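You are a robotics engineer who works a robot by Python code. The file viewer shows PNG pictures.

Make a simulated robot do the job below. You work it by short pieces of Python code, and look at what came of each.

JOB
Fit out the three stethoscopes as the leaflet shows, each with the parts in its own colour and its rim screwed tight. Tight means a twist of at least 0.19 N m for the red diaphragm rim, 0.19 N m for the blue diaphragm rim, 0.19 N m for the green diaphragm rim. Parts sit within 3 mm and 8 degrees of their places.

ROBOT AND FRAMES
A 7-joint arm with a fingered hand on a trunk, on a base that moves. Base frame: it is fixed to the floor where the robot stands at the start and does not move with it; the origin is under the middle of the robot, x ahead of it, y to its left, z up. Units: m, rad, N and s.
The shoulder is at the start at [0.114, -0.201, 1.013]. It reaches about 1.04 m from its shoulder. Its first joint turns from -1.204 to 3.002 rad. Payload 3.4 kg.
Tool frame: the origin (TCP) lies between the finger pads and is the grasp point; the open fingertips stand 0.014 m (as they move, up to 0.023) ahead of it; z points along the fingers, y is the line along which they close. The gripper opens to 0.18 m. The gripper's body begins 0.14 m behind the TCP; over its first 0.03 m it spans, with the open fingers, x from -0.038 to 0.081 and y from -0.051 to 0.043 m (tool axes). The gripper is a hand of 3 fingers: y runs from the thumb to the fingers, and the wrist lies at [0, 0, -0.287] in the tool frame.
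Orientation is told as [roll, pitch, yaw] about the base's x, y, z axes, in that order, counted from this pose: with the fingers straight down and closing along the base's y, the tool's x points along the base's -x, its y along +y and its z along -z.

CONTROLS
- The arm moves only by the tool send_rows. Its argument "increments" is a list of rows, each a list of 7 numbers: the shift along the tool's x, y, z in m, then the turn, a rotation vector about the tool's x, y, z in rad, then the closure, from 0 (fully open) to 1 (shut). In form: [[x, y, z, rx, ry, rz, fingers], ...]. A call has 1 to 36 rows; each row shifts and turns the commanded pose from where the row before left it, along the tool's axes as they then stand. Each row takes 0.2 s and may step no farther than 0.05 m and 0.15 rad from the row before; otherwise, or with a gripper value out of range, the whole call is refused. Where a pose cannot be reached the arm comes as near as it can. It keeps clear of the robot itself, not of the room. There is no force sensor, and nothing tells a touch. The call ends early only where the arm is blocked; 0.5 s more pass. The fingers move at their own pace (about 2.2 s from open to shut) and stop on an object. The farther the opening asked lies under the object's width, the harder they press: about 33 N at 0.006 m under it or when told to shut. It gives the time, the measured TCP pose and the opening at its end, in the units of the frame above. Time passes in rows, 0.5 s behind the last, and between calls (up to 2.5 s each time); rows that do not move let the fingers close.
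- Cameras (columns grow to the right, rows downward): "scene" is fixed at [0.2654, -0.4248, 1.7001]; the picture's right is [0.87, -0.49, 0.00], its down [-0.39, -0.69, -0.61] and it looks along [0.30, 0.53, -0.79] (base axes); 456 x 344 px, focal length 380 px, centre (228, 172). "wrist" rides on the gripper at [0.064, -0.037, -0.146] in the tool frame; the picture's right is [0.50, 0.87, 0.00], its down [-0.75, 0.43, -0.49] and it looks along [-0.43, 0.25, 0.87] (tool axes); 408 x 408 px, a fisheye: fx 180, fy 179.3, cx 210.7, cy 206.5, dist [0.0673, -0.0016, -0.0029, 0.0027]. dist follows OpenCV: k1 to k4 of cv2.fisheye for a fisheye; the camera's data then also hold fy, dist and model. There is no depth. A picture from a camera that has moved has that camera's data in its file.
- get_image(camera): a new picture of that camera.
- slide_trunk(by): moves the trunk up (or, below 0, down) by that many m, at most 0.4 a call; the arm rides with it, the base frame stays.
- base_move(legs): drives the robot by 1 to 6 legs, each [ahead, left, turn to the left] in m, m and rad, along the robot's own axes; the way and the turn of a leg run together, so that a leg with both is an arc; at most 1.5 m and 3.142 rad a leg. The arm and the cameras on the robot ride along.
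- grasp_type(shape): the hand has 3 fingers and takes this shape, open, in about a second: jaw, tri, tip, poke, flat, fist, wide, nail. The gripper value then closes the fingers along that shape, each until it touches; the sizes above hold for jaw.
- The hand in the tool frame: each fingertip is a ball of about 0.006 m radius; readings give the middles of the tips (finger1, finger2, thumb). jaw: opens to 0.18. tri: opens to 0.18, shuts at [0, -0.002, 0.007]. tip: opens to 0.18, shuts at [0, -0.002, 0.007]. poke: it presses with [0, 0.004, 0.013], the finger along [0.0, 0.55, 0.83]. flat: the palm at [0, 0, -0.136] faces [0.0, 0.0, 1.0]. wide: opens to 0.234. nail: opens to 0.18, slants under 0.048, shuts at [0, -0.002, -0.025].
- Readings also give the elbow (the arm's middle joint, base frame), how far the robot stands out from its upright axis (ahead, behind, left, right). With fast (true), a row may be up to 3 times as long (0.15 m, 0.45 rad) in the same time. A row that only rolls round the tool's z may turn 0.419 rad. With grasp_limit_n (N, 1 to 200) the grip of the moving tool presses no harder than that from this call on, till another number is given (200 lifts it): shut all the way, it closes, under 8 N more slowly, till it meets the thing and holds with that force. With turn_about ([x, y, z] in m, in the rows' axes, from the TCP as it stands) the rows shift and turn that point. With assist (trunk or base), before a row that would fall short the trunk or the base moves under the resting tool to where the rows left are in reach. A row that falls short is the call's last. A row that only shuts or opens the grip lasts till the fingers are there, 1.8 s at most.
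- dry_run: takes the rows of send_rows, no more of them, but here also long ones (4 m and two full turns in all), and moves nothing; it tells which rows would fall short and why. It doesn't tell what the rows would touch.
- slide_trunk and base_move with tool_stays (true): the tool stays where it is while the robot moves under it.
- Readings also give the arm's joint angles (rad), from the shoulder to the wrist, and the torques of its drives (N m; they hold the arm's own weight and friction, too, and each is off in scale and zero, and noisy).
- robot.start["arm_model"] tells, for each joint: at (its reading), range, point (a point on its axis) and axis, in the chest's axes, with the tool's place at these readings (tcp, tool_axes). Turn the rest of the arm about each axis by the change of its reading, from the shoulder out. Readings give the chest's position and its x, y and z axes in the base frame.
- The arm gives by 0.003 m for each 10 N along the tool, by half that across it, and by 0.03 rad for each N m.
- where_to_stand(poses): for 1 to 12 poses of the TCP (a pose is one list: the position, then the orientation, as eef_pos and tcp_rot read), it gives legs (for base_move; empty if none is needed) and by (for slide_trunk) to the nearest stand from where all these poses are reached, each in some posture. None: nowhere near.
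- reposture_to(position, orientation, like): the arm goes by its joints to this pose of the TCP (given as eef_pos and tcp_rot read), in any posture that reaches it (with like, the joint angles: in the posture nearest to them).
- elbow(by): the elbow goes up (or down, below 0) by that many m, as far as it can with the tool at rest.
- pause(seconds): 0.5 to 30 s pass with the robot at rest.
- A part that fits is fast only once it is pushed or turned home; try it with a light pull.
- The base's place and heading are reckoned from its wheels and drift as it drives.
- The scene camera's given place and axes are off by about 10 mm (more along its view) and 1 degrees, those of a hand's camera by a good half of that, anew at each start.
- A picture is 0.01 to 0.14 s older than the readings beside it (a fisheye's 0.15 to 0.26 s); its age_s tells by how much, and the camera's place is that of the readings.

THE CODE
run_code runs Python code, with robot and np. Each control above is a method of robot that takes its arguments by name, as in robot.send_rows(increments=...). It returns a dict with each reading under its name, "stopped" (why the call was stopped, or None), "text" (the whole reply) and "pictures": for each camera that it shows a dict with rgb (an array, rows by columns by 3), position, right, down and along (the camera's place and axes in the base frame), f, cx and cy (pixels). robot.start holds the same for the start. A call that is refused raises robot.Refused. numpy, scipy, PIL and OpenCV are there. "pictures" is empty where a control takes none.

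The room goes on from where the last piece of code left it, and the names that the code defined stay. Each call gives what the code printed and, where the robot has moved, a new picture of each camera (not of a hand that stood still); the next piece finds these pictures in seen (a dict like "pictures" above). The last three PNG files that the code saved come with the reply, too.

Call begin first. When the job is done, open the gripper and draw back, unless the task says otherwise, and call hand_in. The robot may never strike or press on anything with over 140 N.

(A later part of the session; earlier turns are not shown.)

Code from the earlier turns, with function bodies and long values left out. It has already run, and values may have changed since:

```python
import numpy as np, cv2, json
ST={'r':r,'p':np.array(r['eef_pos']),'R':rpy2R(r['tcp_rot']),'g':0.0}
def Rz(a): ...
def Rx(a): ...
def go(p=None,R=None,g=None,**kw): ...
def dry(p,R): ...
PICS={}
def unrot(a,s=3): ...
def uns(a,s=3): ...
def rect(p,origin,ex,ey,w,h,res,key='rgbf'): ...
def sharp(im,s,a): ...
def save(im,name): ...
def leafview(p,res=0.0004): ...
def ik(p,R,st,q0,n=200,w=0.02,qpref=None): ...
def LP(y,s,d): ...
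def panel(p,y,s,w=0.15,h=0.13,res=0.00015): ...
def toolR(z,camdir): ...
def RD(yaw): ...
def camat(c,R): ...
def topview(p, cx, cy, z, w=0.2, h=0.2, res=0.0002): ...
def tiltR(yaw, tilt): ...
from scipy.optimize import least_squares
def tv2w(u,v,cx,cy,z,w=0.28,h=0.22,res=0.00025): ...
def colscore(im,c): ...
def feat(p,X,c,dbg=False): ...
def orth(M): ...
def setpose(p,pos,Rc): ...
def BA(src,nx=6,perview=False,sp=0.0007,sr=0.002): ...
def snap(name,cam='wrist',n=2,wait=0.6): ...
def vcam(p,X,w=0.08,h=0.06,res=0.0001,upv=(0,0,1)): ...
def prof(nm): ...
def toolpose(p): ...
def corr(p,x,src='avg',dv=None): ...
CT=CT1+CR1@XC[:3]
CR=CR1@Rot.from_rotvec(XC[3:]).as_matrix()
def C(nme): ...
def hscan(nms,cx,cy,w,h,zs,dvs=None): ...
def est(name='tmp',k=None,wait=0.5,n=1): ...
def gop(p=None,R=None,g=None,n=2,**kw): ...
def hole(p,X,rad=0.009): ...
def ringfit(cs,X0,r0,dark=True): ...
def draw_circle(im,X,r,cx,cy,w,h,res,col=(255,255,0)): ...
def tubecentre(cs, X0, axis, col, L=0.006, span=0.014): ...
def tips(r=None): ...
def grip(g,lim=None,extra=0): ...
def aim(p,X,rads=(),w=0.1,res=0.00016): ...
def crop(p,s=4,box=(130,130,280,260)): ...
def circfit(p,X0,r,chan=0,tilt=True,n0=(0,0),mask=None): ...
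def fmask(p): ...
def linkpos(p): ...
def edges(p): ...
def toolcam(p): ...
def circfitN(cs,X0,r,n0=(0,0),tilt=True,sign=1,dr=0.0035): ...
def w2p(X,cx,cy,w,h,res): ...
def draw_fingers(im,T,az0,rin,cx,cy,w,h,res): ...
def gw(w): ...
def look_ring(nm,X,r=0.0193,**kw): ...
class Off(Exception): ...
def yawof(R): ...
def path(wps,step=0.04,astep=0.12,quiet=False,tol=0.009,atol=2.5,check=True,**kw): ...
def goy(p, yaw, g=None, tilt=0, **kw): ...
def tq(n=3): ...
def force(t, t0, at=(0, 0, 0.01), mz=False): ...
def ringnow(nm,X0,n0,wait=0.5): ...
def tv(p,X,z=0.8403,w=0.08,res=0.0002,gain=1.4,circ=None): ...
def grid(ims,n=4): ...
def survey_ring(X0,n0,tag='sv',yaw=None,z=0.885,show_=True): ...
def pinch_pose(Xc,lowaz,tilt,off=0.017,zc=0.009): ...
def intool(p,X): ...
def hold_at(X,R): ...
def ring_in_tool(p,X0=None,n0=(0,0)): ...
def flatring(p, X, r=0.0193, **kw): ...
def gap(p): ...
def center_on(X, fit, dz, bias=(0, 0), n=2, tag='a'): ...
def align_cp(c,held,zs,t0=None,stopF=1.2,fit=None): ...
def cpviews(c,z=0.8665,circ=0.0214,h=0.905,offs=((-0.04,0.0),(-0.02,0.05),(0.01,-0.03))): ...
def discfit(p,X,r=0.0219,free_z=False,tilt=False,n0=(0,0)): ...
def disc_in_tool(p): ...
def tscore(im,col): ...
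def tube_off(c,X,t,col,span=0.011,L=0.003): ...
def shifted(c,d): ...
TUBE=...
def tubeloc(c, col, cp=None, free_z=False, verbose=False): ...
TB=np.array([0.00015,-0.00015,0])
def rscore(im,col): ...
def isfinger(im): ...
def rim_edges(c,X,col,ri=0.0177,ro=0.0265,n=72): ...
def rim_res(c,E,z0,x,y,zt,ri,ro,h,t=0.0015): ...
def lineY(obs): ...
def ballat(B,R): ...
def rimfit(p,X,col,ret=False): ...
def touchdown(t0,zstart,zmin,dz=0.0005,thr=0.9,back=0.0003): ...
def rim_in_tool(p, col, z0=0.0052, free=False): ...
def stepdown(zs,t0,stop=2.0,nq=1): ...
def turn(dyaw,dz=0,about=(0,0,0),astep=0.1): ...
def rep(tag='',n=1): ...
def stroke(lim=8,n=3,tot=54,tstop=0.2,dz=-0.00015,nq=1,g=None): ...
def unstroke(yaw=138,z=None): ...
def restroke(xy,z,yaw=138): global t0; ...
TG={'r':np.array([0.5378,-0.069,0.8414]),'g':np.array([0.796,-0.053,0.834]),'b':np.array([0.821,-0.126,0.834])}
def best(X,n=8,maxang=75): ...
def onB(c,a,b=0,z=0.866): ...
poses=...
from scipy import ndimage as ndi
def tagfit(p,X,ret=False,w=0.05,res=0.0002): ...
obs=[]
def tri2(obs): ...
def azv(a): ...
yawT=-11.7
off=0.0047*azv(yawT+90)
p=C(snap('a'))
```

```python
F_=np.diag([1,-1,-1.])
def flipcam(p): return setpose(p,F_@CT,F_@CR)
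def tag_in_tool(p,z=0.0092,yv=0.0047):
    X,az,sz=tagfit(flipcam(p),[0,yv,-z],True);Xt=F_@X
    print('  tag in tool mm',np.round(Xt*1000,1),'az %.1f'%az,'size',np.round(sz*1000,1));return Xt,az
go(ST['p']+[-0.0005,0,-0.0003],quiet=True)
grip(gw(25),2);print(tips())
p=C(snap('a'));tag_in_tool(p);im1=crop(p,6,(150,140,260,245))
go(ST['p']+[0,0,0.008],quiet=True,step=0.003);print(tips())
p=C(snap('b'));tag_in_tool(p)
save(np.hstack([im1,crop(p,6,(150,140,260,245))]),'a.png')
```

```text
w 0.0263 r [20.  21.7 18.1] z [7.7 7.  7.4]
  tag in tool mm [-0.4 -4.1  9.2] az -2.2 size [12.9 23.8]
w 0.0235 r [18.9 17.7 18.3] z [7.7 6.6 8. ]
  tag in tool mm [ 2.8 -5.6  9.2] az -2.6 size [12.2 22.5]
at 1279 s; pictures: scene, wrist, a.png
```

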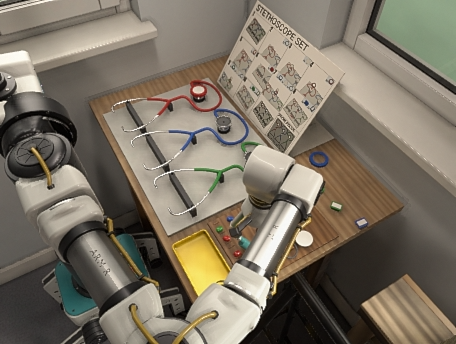

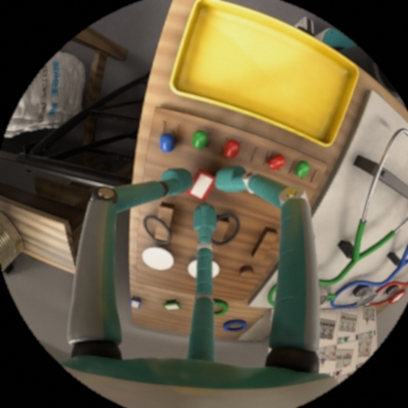

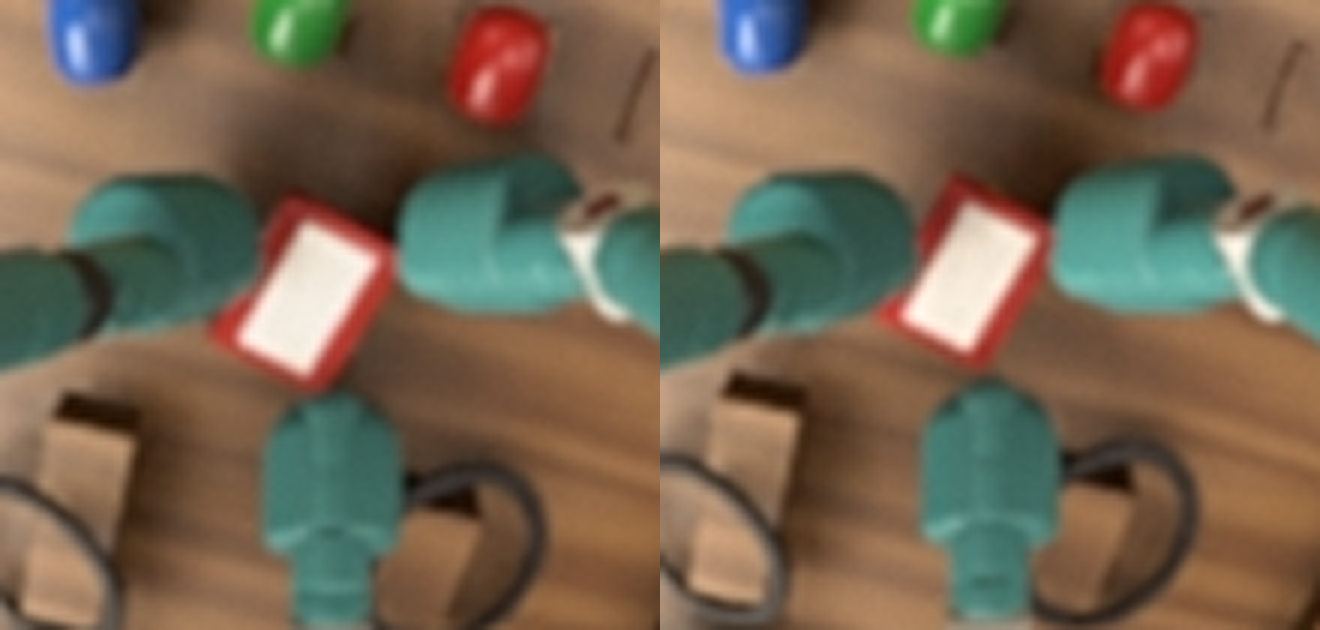

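```python
grip(gw(38),3)
p=C(snap('a'));X,az=tagfit(p,TG['r']);print(X,az);TG['r'][:2]=X[:2];yawT=az
off=0.0042*azv(yawT+90);go(R=RD(yawT),quiet=True)
p=center_on(TG['r']+off,lambda p:tagfit(p,TG['r'])[0]+off,0.0068)
grip(gw(23),2);print(tips())
p=C(snap('a'));tag_in_tool(p,0.007);im1=crop(p,6,(150,140,260,245))
go(ST['p']+[0,0,0.006],quiet=True,step=0.003);print(tips())
p=C(snap('b'));tag_in_tool(p,0.007)
save(np.hstack([im1,crop(p,6,(150,140,260,245))]),'a.png')
```

```text
[ 0.5372 -0.0687  0.8423] -12.120345417237331
gop [ 0.538  -0.0646  0.8611] [array([ 0.2, -0.2,  1. ]), array([ 0.7, -0.5, -0.5])] [-0.39 -0.21 -0.3 ] q [ 1.71  1.48 -1.67  2.05 -1.59  1.52  2.35]
  rel TCP mm [ -0.6  -0.  -18.9] z err 0.1
  rel TCP mm [  0.4  -0.1 -12.2] z err 1.4
  rel TCP mm [ 0.8 -0.5 -8. ] z err 1.2
w 0.0297 r [20.4 20.9 18.4] z [7.1 7.4 7.1]
  tag in tool mm [-0.2 -4.3  7. ] az -0.5 size [13.1 24.2]
w 0.0297 r [20.4 20.9 20. ] z [7.1 7.4 7. ]
  tag in tool mm [-0.2 -4.2  7. ] az -0.7 size [13.1 24.2]
at 1290 s; pictures: scene, wrist, a.png
```

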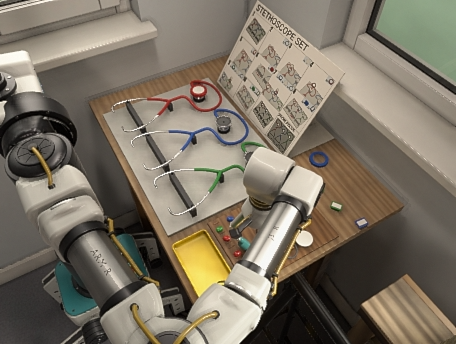

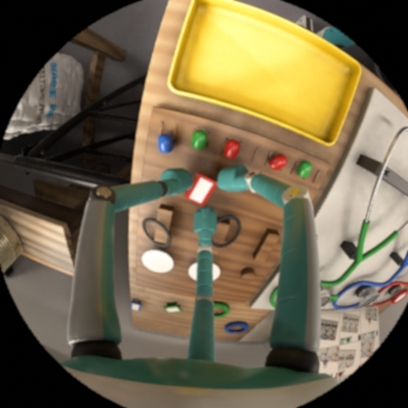

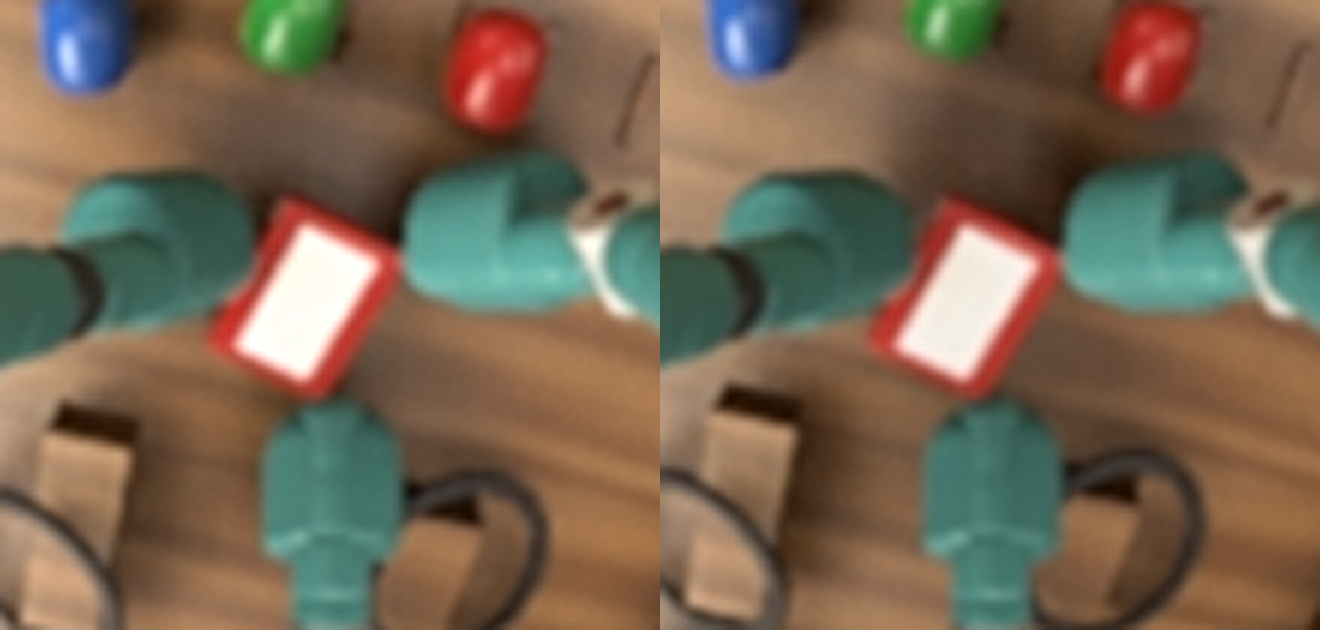

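```python
print(TB, TUBE.keys() if hasattr(TUBE,'keys') else np.shape(TUBE))
heldT=np.array([-0.0002,-0.0042,0.0075])
go([*ST['p'][:2],0.925],quiet=True,step=0.012)
TT=onB('r',0.0845);yawP=1.76+0.6
P=TT-RD(yawP)@heldT;P[2]=0.925
goy(P,yawP,step=0.018,astep=0.06)
P[2]=0.903;gop(P,RD(yawP),step=0.008)
p=C(snap('a'));tag_in_tool(p,0.0075);print(tips())
save(np.hstack([tv(p,TT,z=0.866,w=0.12,res=0.0002,gain=1.2)]),'a.png')
```

```text
[ 0.0001 -0.0001  0.    ] (70, 3)
t 1298.8 stop None p [0.574  0.5093 0.9271] err mm [ 0.7 -0.4  2.1] rot err deg [ 0.17  0.01 -0.3 ] w 0.0265 q [1.986, -0.07, -1.82, 1.442, -1.213, 1.353, 2.964]
gop [0.5733 0.5097 0.903 ] [array([0.5, 0.1, 1.9]), array([-0.8, -0.1,  0.1])] [-0.14  0.27  0.26] q [ 1.96 -0.08 -1.85  1.45 -1.24  1.32  2.98]
  tag in tool mm [-1.9 14.9  7.5] az 84.1 size [29.  38.7]
w 0.0224 r [17.3 18.  18.1] z [8.3 6.9 6.4]
at 1303 s; pictures: scene, wrist, a.png
```

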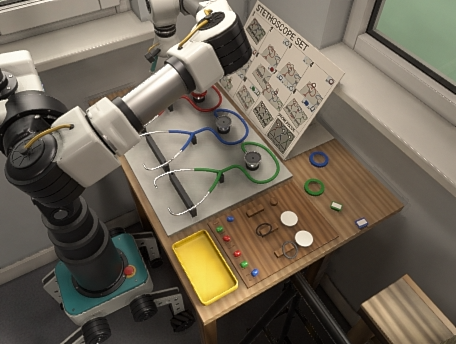

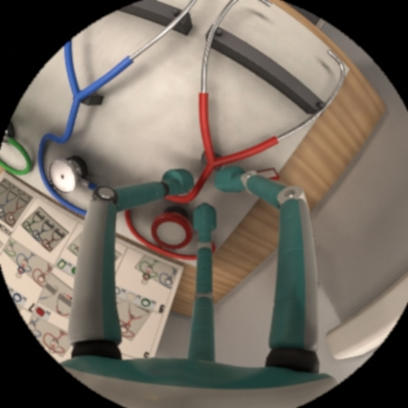

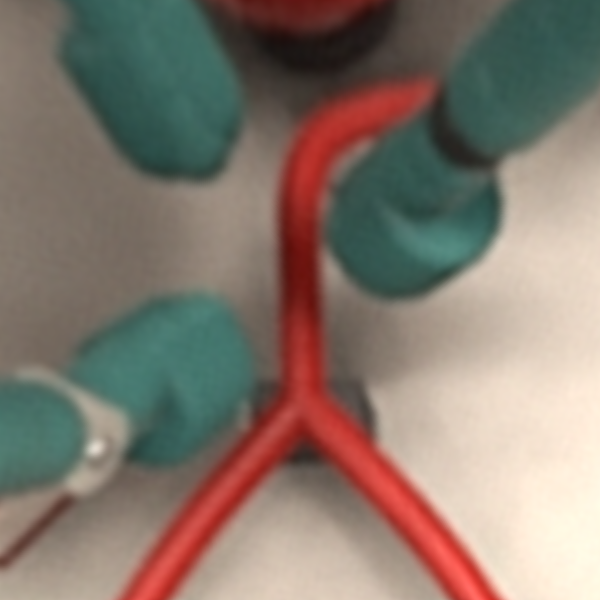

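```python
grip(gw(60),3)
go([0.55,0.57,0.925],quiet=True);snap('td0',wait=0.8)
goy([0.54,0.57,0.925],92,quiet=True);snap('td1',wait=0.8)
goy([0.54,0.57,0.925],182,quiet=True);snap('td2',wait=0.8)
save(grid([np.clip(sharp(topview(C(k),0.54,0.57,0.84,0.16,0.16,0.00028),4,0.8),0,255) for k in ('td0','td1','td2')],3),'a.png')
```

```text
at 1314 s; pictures: scene, wrist, a.png
```

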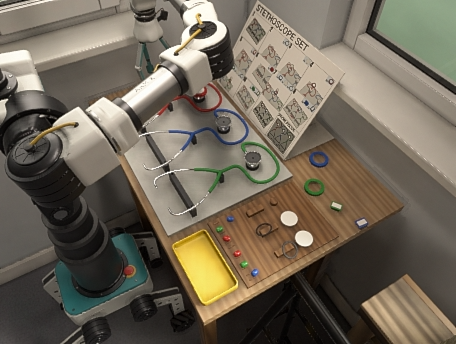

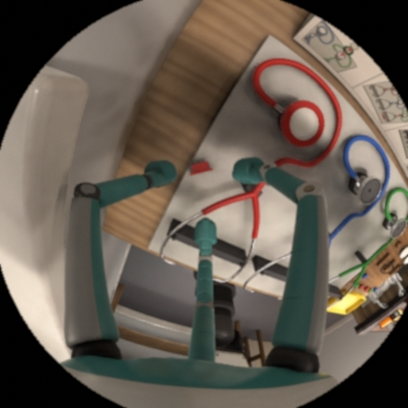

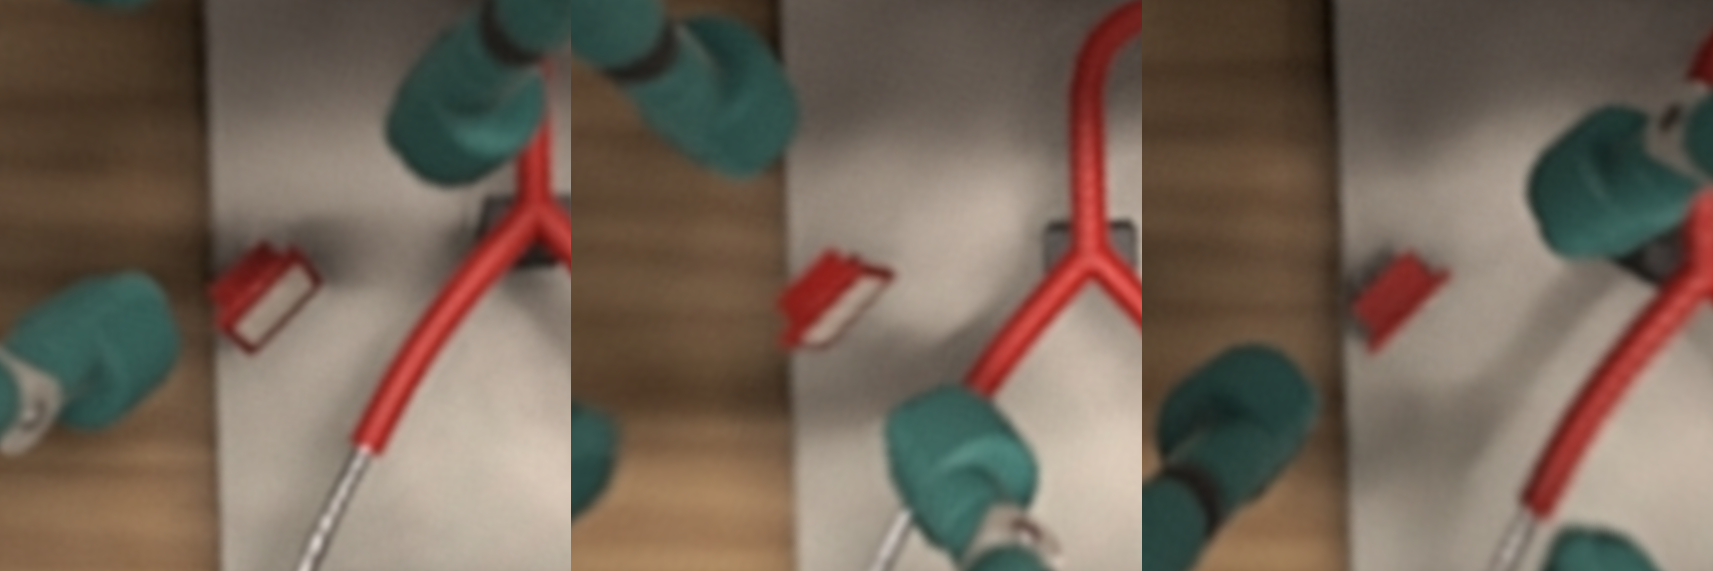

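```python
import itertools
def vgrid(p,X,w,h,res):
    X=np.array(X,float);d=X-p['position'];d/=np.linalg.norm(d);ex=np.cross(d,[0,0,1]);ex/=np.linalg.norm(ex);e2=np.cross(d,ex)
    def to(P):
        P=np.asarray(P,float);v=P-p['position'];s=((X-p['position'])@d)/(v@d);Q=p['position']+v*s[...,None]-X
        return np.stack([(Q@ex+w/2)/res-.5,(Q@e2+h/2)/res-.5],-1)
    return rect(p,X-ex*w/2-e2*h/2,ex,e2,w,h,res),to
def boxpts(a,b): return np.array(list(itertools.product(*zip(a,b))))
def tagboxes(D):
    L,W,t,H,l,wo,wt=D
    return [boxpts((-L/2,-W/2,-t),(L/2,W/2,0)),boxpts((-l/2,wo-wt,-H),(l/2,wo,-t)),boxpts((-l/2,-wo,-H),(l/2,-wo+wt,-t))]
LAB=np.array([[-.0121,-.00665,0],[.0121,-.00665,0],[.0121,.00665,0],[-.0121,.00665,0]])
def soft(shape,polys,sig):
    m=np.zeros((shape[0]*3,shape[1]*3),np.uint8)
    for uv in polys:
        h=cv2.convexHull(((uv+.5)*3-.5).astype(np.float32)).reshape(-1,2);cv2.fillConvexPoly(m,np.round(h*64).astype(np.int32),255,cv2.LINE_AA,6)
    return cv2.GaussianBlur(cv2.resize(m,shape[::-1],interpolation=cv2.INTER_AREA).astype(np.float32)/255,(0,0),sig)
def wire(im,to,X,R,D):
    im=np.clip(im,0,255).astype(np.uint8).copy()
    for B in tagboxes(D):
        uv=to(X+B@R.T)
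        for i in range(8):
            for j in (1,2,4):
                if not i&j: cv2.line(im,tuple(np.round(uv[i]*16).astype(int)),tuple(np.round(uv[i|j]*16).astype(int)),(255,255,0),1,cv2.LINE_AA,4)
    return im
TD=np.array([0.030,0.0215,0.0025,0.0138,0.023,0.0072,0.0018])
ims=[]
for k in ('t1','t2','t3'):
    p=C(k);X,az=tagfit(p,[0.5384,-0.0696,0.842]);im,to=vgrid(p,X-[0,0,0.005],0.045,0.04,0.0001);ims.append(wire(sharp(im,8,0.8),to,X,Rz(az),TD))
def lyingR(naz,el=17): return Rz(naz+90)@Rx(90-el)
XL=np.array([0.534,0.574,0.8435]);RL=lyingR(-135)
print(RL[:,2])
for k in ('td0','td1','td2'):
    im,to=vgrid(C(k),XL,0.045,0.04,0.0001);ims.append(wire(sharp(im,8,0.8)*1.3,to,XL,RL,TD))
save(grid(ims,3),'a.png')
```

```text
[-0.6762 -0.6762  0.2924]
at 1314 s; pictures: a.png
```

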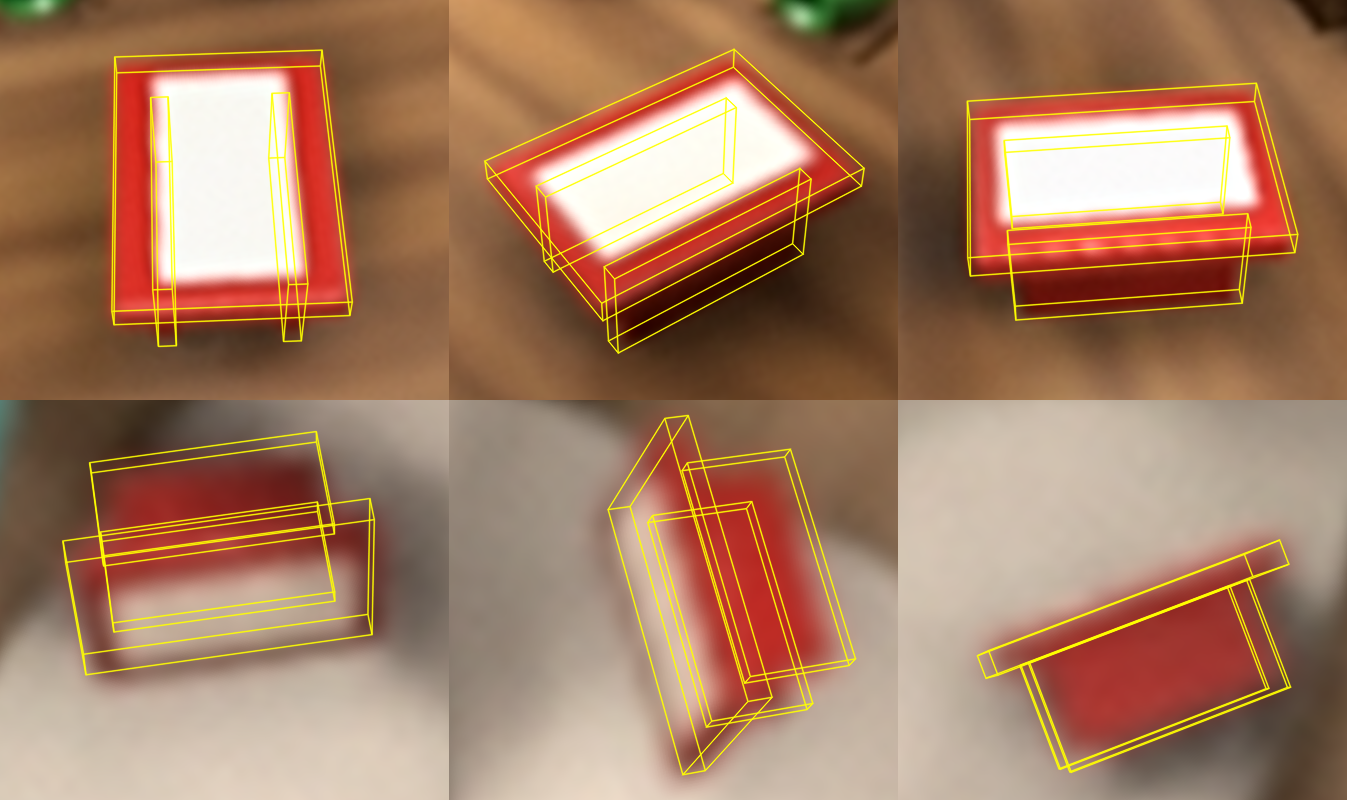

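```python
p=C('b');q=setpose(p,CT,CR)
res=0.0002
im=np.clip(sharp(rect(q,np.array([0,-0.11,-0.08]),[0,1,0],[0,0,1],0.12,0.11,res),5,0.8)*1.3,0,255).astype(np.uint8).copy()
for yy in np.arange(-0.1,0.001,0.01):
    u=int((yy+0.11)/res);cv2.line(im,(u,0),(u,im.shape[0]),(255,255,0),1);cv2.putText(im,'%d'%round(-yy*1000),(u+2,12),0,0.4,(0,0,0),1)
for zz in np.arange(-0.07,0.021,0.01):
    v=int((zz+0.08)/res);cv2.line(im,(0,v),(im.shape[1],v),(255,255,0),1);cv2.putText(im,'%d'%round(zz*1000),(2,v-2),0,0.4,(0,0,0),1)
save(im,'a.png')
def gridview(p,cx,cy,z,w,h,res,st=0.02,gain=1.2):
    im=np.clip(sharp(topview(p,cx,cy,z,w,h,res),4,0.6)*gain,0,255).astype(np.uint8).copy()
    for x in np.arange(np.ceil((cx-h/2)/st)*st,cx+h/2,st):
        v=int((cx+h/2-x)/res);cv2.line(im,(0,v),(im.shape[1],v),(255,255,0),1);cv2.putText(im,'%.2f'%x,(2,v-2),0,0.4,(0,255,255),1)
    for y in np.arange(np.ceil((cy-w/2)/st)*st,cy+w/2,st):
        u=int((cy+w/2-y)/res);cv2.line(im,(u,0),(u,im.shape[0]),(255,255,0),1);cv2.putText(im,'%.2f'%y,(u+2,12),0,0.4,(0,255,255),1)
    return im
save(np.hstack([gridview(C('td2'),0.58,0.57,0.866,0.22,0.26,0.0003),gridview(C('td2'),0.58,0.57,0.832,0.22,0.26,0.0003)]),'b.png')
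print(PICS['b']['st']['gripper_width'])
```

```text
0.0297
at 1314 s; pictures: a.png, b.png
```

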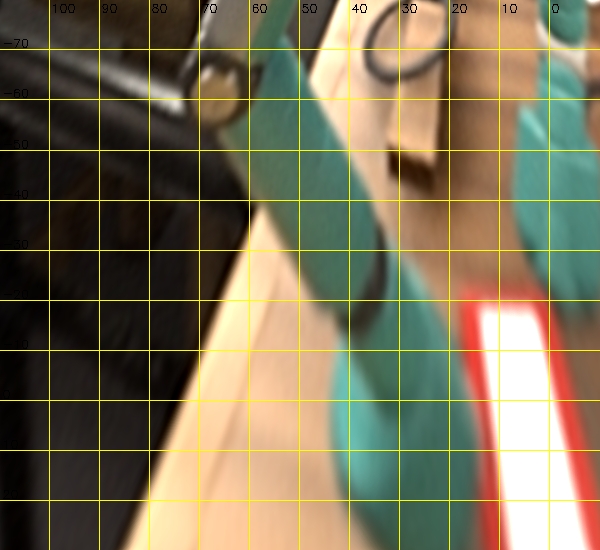

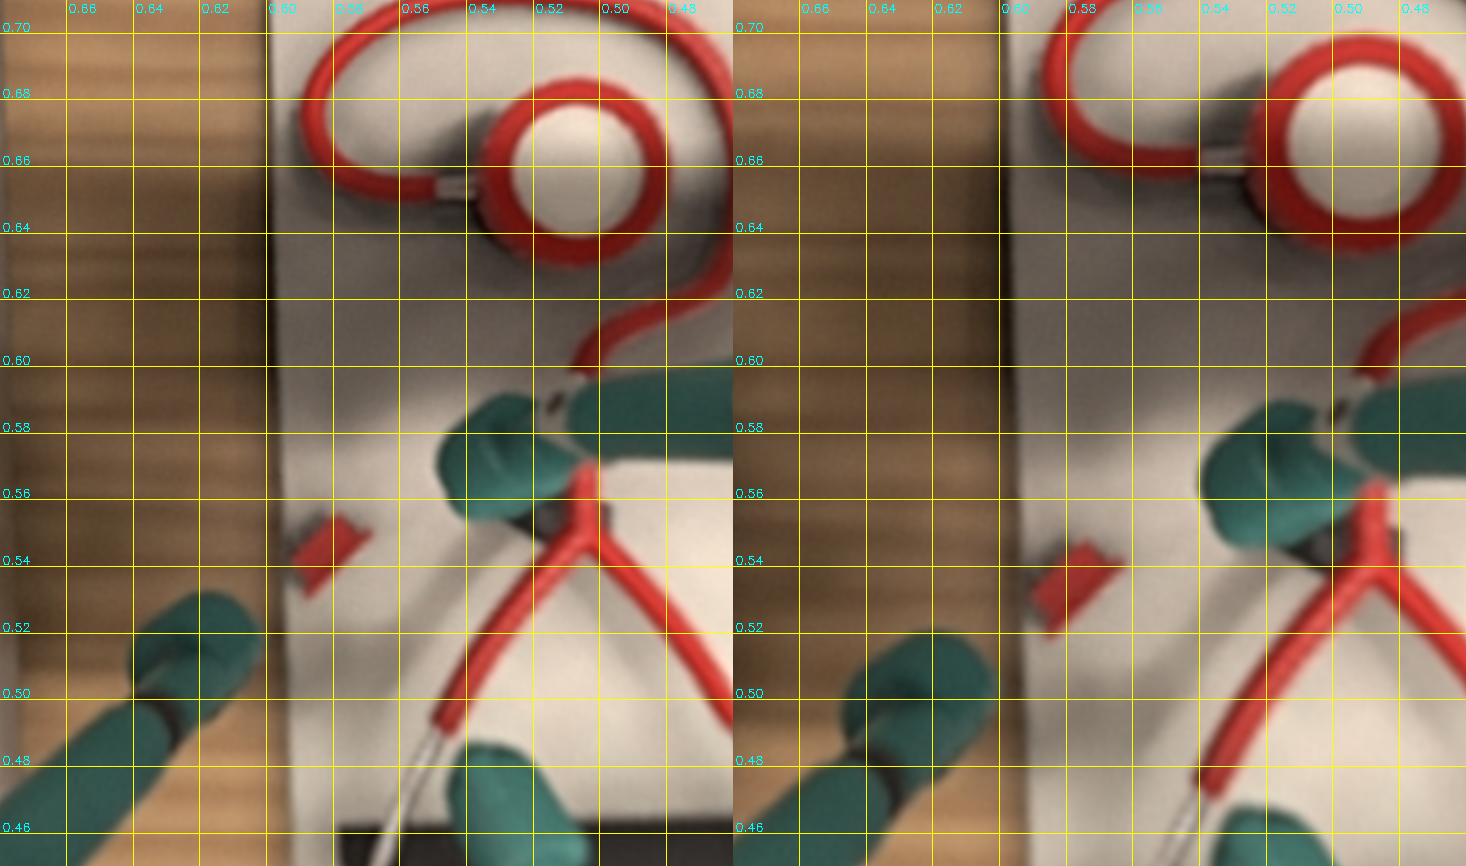

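```python
print(PICS['poke0']['st']['fingertips'],PICS['pk']['st']['fingertips'])
TD=np.array([0.030,0.022,0.003,0.0132,0.022,0.0072,0.0018])
def tagpose_fit(ps,X,naz,col,el=17,free_z=True,free_el=False,sig=5):
    data=[]
    for p in ps:
        im,to=vgrid(p,X,0.056,0.05,0.0002);s=tscore(im,col);data.append((im,to,s,~ndi.binary_dilation(isfinger(im),iterations=4)))
    def un(z): return np.array([z[0],z[1],z[2] if free_z else X[2]*1000])/1000,lyingR(z[3],z[4] if free_el else el)
    def res(z):
        X_,R=un(z);out=[]
        for (im,to,s,ok),p in zip(data,ps):
            m=soft(s.shape,[to(X_+B@R.T) for B in tagboxes(TD)],sig*0.6)
            if (p['position']-X_)@R[:,2]>0: m=m-soft(s.shape,[to(X_+LAB@R.T)],sig*0.6)
            A=np.c_[m[ok],np.ones(ok.sum())];c=np.linalg.lstsq(A,s[ok],rcond=None)[0];out.append((A@c-s[ok])[::3])
        return np.concatenate(out)
    z0=np.r_[np.array(X)*1000,naz,el]
    def jac(z):
        h=[0.2,0.2,0.2,1,1];return np.stack([(res(z+np.eye(5)[i]*h[i])-res(z-np.eye(5)[i]*h[i]))/(2*h[i]) for i in range(5)],1)
    s=least_squares(res,z0,jac=jac,max_nfev=12);X_,R=un(s.x)
    return X_,s.x[3],s.x[4],[wire(sharp(d[0],4,0.8)*1.3,d[1],X_,R,TD) for d in data]
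XL,naz,el,ims=tagpose_fit([C(k) for k in ('td0','td1','td2')],[0.5332,0.5735,0.843],-135,'r',free_el=True);print(XL,naz,el)
RL=lyingR(naz,el);Xp=XL+RL@np.array([0,0.001,-0.002]);print(Xp)
yawL=(naz+270)%360;grip(gw(45),3)
PL=Xp+0.0119*azv(naz+180)+[0,0,0.0082]
goy(PL+[0,0,0.04],yawL,quiet=True);gop(PL+[0,0,0.016],RD(yawL),step=0.01)
p=C(snap('a'));X2,n2,e2,im2=tagpose_fit([p],XL,naz,'r',el=el,free_z=False);print(X2,n2,p['P'],PL)
save(np.hstack([cv2.resize(i,None,fx=1.6,fy=1.6) for i in ims+im2]),'a.png');save(crop(p,6,(150,140,260,245)),'b.png')
```

```text
[[0.0131, 0.0074, -0.0452], [-0.0138, 0.0082, -0.0459], [0.0006, 0.0003, 0.0071]] [[0.0131, 0.0074, -0.0452], [-0.0138, 0.0082, -0.0459], [0.0001, 0.0008, 0.0071]]
[0.5334 0.5743 0.8414] -136.18976388264244 13.405762932292205
[0.535  0.5758 0.842 ]
gop [0.5436 0.5841 0.8662] [array([ 0.4,  1.3, -0.8]), array([-1.3, -0.4, -0.6])] [-0.34 -0.01 -0.06] q [ 1.79 -0.26 -1.74  1.28 -1.4   1.42  0.75]
[0.5327 0.5744 0.8414] -135.19335925721475 [0.5437 0.5836 0.8659] [0.5436 0.5841 0.8502]
at 1321 s; pictures: scene, wrist, a.png, b.png
```

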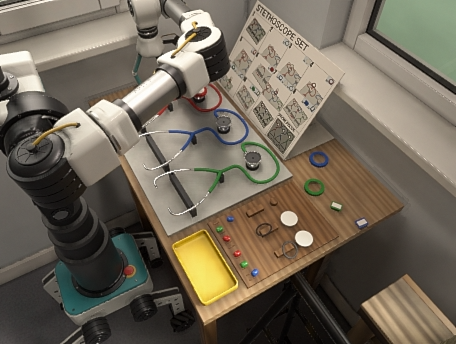

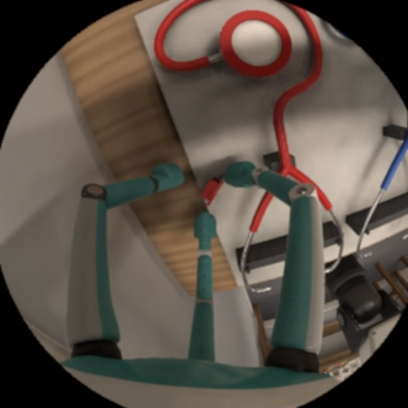

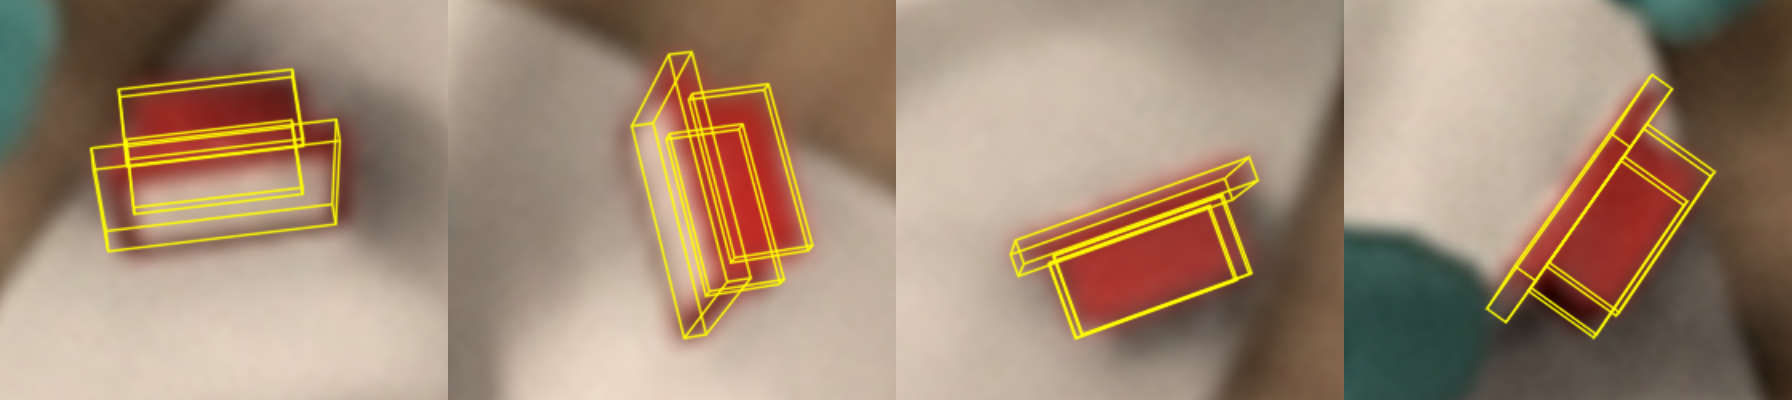

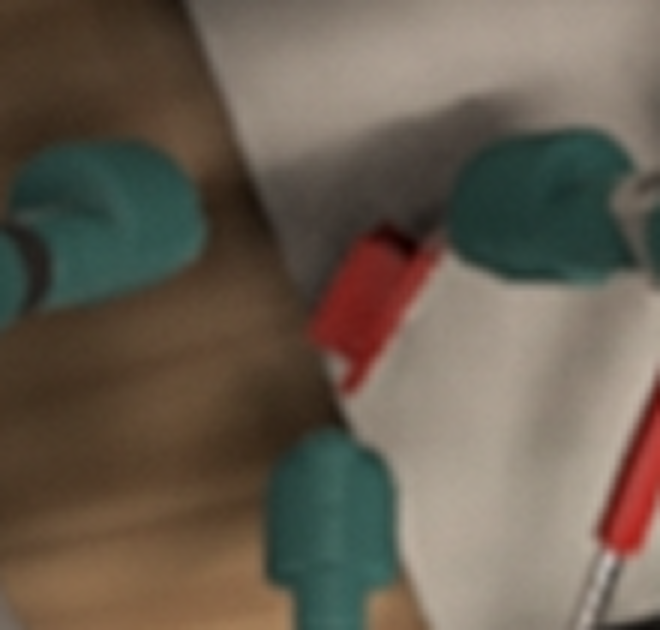

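```python
def tagfitL(p):
    X2,n2,e2,im2=tagpose_fit([p],XL,naz,'r',el=el,free_z=False);return X2+(PL-XL)
go([*ST['p'][:2],0.856],quiet=True,step=0.003);p=C(snap('a'));d=tagfitL(p)-p['P'];print(d);go(ST['p']+np.r_[0.7*d[:2],0],quiet=True)
go([*ST['p'][:2],0.8505],quiet=True,step=0.003);p=C(snap('a'));d=tagfitL(p)-p['P'];print(d);go(ST['p']+np.r_[0.5*d[:2],0],quiet=True)
im0=crop(p,6,(150,140,260,245))
grip(gw(28),1.5);print(tips())
p=C(snap('a'));im1=crop(p,6,(150,140,260,245));print(tagfitL(p)-p['P'])
go(ST['p']+[0,0,0.002],quiet=True,step=0.002);print(tips())
p=C(snap('b'));print(tagfitL(p)-p['P'])
save(np.hstack([im0,im1,crop(p,6,(150,140,260,245))]),'a.png')
```

```text
[-0.001   0.0005 -0.0072]
[ 0.0002  0.0008 -0.0008]
w 0.0339 r [23.  22.7 21.6] z [7.3 6.9 7.1]
[-0.0006  0.0023 -0.0009]
w 0.0339 r [23.  22.7 21.6] z [7.3 6.9 7.1]
[-0.0013  0.0024 -0.0025]
at 1332 s; pictures: scene, wrist, a.png
```

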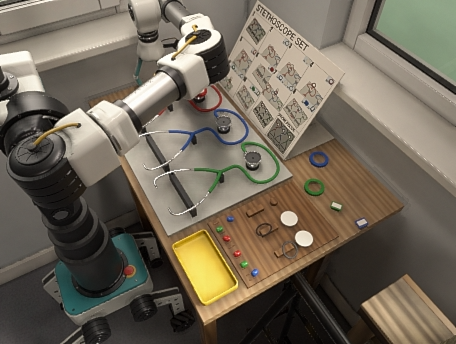

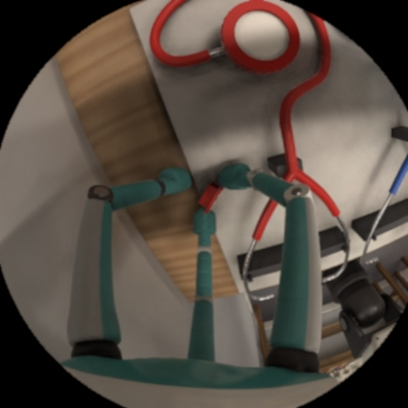

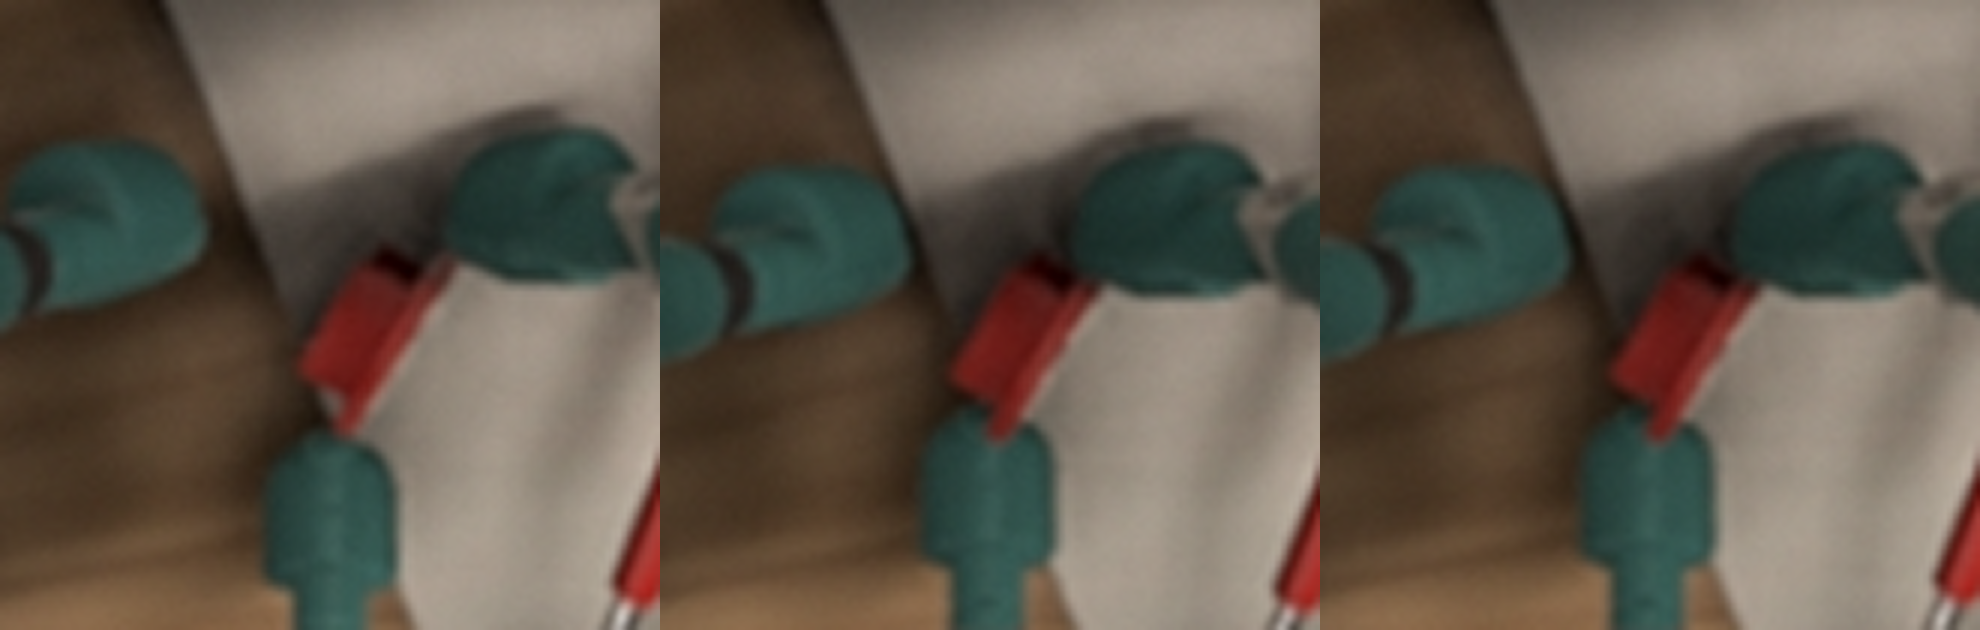

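```python
go(ST['p']+[0,0,0.001],quiet=True)
z1=ST['p'][2]
go([0.586,0.567,z1],RD(90),step=0.006,astep=0.07,quiet=True);print(tips())
e,rv=est(k=0.7);print(e)
p=C(snap('b',wait=0));im0=crop(p,6,(150,140,260,245))
go([*ST['p'][:2],0.8507],quiet=True,step=0.002)
grip(gw(45),3);go([*ST['p'][:2],0.885],quiet=True,step=0.008)
p=C(snap('td3'));XL,naz,el,ims=tagpose_fit([p],[0.5725,0.567,0.8414],180,'r',el=15,free_z=False);print(XL,naz)
go([*ST['p'][:2],0.92],quiet=True)
r=robot.grasp_type(shape='poke');ST['r']=r;ST['g']=0;est(k=1);print(r['fingertips'])
save(np.hstack([im0,crop(p,6,(150,110,260,215))]),'a.png');save(cv2.resize(ims[0],None,fx=2,fy=2),'b.png')
```

```text
w 0.0339 r [23.  22.7 21.6] z [7.3 6.9 7.1]
[0.0013 0.0007 0.0019]
[0.5724 0.5686 0.8414] 180.75236564538537
[[0.0118, 0.0072, -0.0414], [-0.0127, 0.0071, -0.0445], [0.0002, -0.0007, 0.0093]]
at 1343 s; pictures: scene, wrist, a.png, b.png
```

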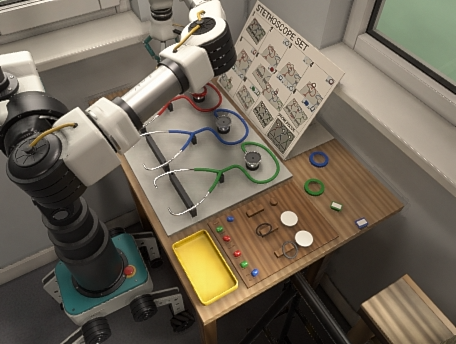

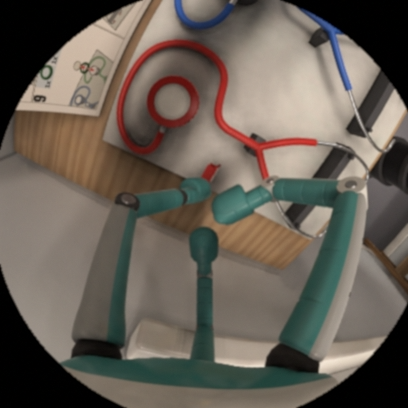

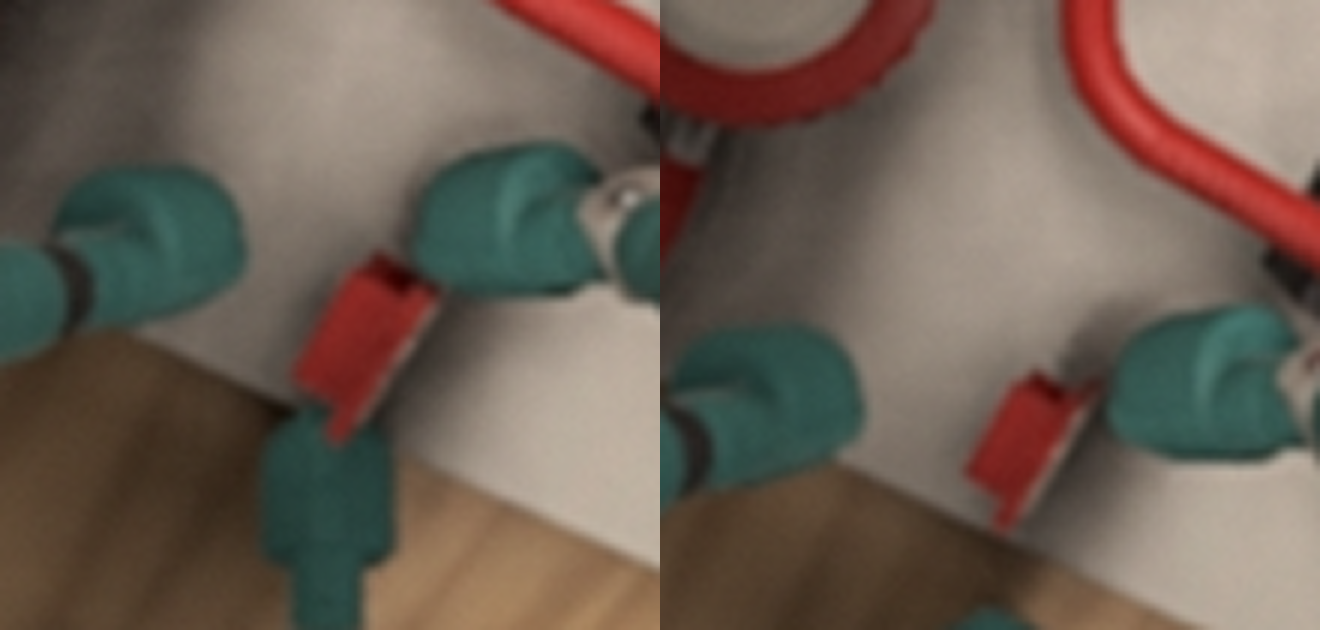

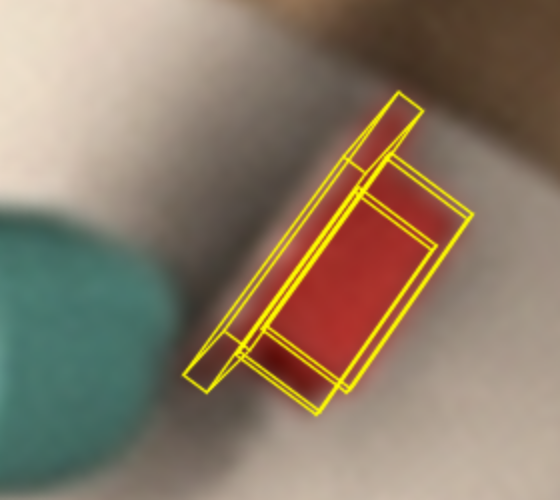

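```python
goy([0.562,0.5686,0.90],270.7,quiet=True)
gop([0.562,0.5686,0.872],RD(270.7),step=0.01)
p=C(snap('a'));X2,n2,_,ims=tagpose_fit([p],XL,naz,'r',el=15,free_z=False);print(X2,n2,p['P'],ST['r']['fingertips'])
gop([0.562,0.5*(X2[1]+XL[1]),0.8595],RD(270.7),step=0.004)
ims=[]
for x in (0.571,0.578,0.585,0.591):
    go([x,*ST['p'][1:]],quiet=True,step=0.002);p=C(snap('a',n=1));ims.append(crop(p,4,(150,140,260,245)))
go(ST['p']+[0,0,0.03],quiet=True,step=0.006);p=C(snap('a'));ims.append(crop(p,4,(150,140,260,245)))
save(grid(ims,3),'a.png')
```

```text
gop [0.562  0.5686 0.872 ] [array([0.7, 0.8, 0.3]), array([ 1. , -0.9,  0.6])] [-0.08 -0.14 -0.05] q [ 1.72 -0.21 -1.64  1.28 -1.5   1.51 -1.67]
[0.5725 0.5674 0.8414] 184.36828894174008 [0.5622 0.5695 0.8726] [[0.0129, 0.009, -0.046], [-0.0134, 0.0079, -0.0454], [-0.0008, 0.0, 0.0079]]
gop [0.562  0.568  0.8595] [array([-0.2,  2.1, -0.6]), array([ 0.4, -0.3, -0.3])] [-0.1  -0.13 -0.03] q [ 1.7  -0.21 -1.66  1.28 -1.52  1.49 -1.66]
at 1365 s; pictures: scene, wrist, a.png
```

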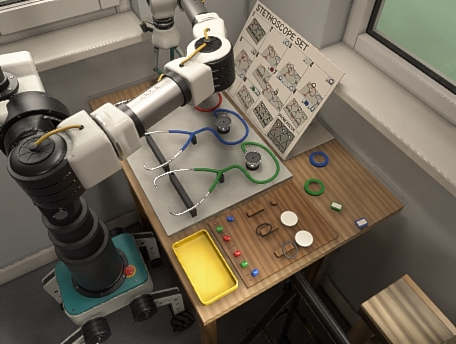

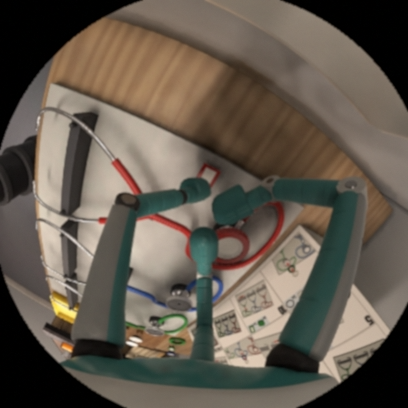

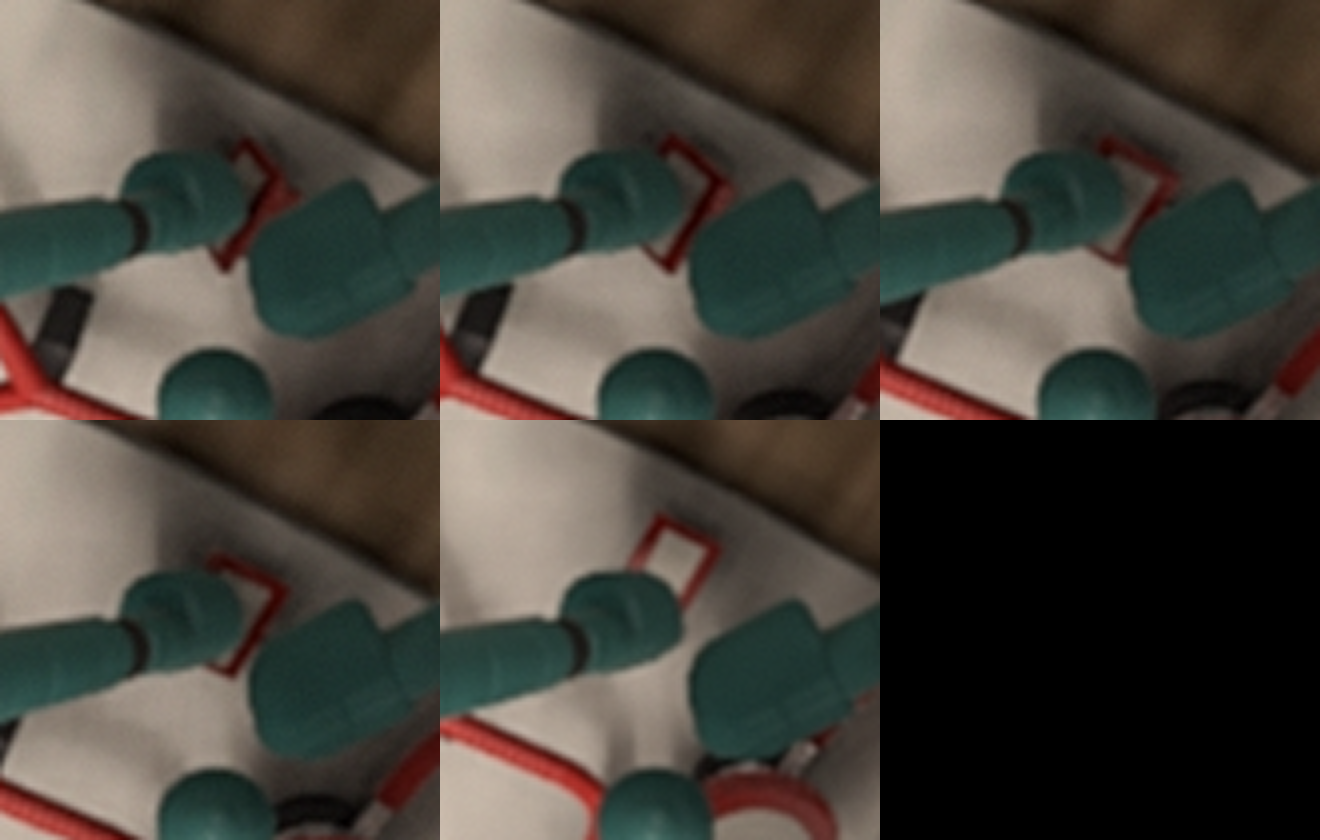

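```python
go([*ST['p'][:2],0.925],quiet=True)
r=robot.grasp_type(shape='jaw');ST['r']=r;ST['g']=0;est(k=1);grip(gw(50),3)
obs=[];X=np.array([0.591,0.568,0.8435])
for yaw in (270,150,60,180):
    goy([0.591,0.568,0.90],yaw,quiet=True);p=C(snap('tu%d'%yaw,wait=0.8));X1,az,sz=tagfit(p,X,True);print(yaw,X1,az,sz);obs.append((p,X1))
X=tri2(obs);print(X)
```

```text
270 [0.5913 0.5665 0.8435] -88.06347325071329 [0.0131 0.0236]
150 [0.5914 0.5678 0.8435] -88.8014561680805 [0.0133 0.0239]
60 [0.5911 0.5674 0.8435] -88.29476910937802 [0.013  0.0238]
180 [0.5905 0.567  0.8435] -88.9101905438315 [0.0132 0.024 ]
[0.5912 0.5672 0.8445]
at 1385 s; pictures: scene, wrist
```

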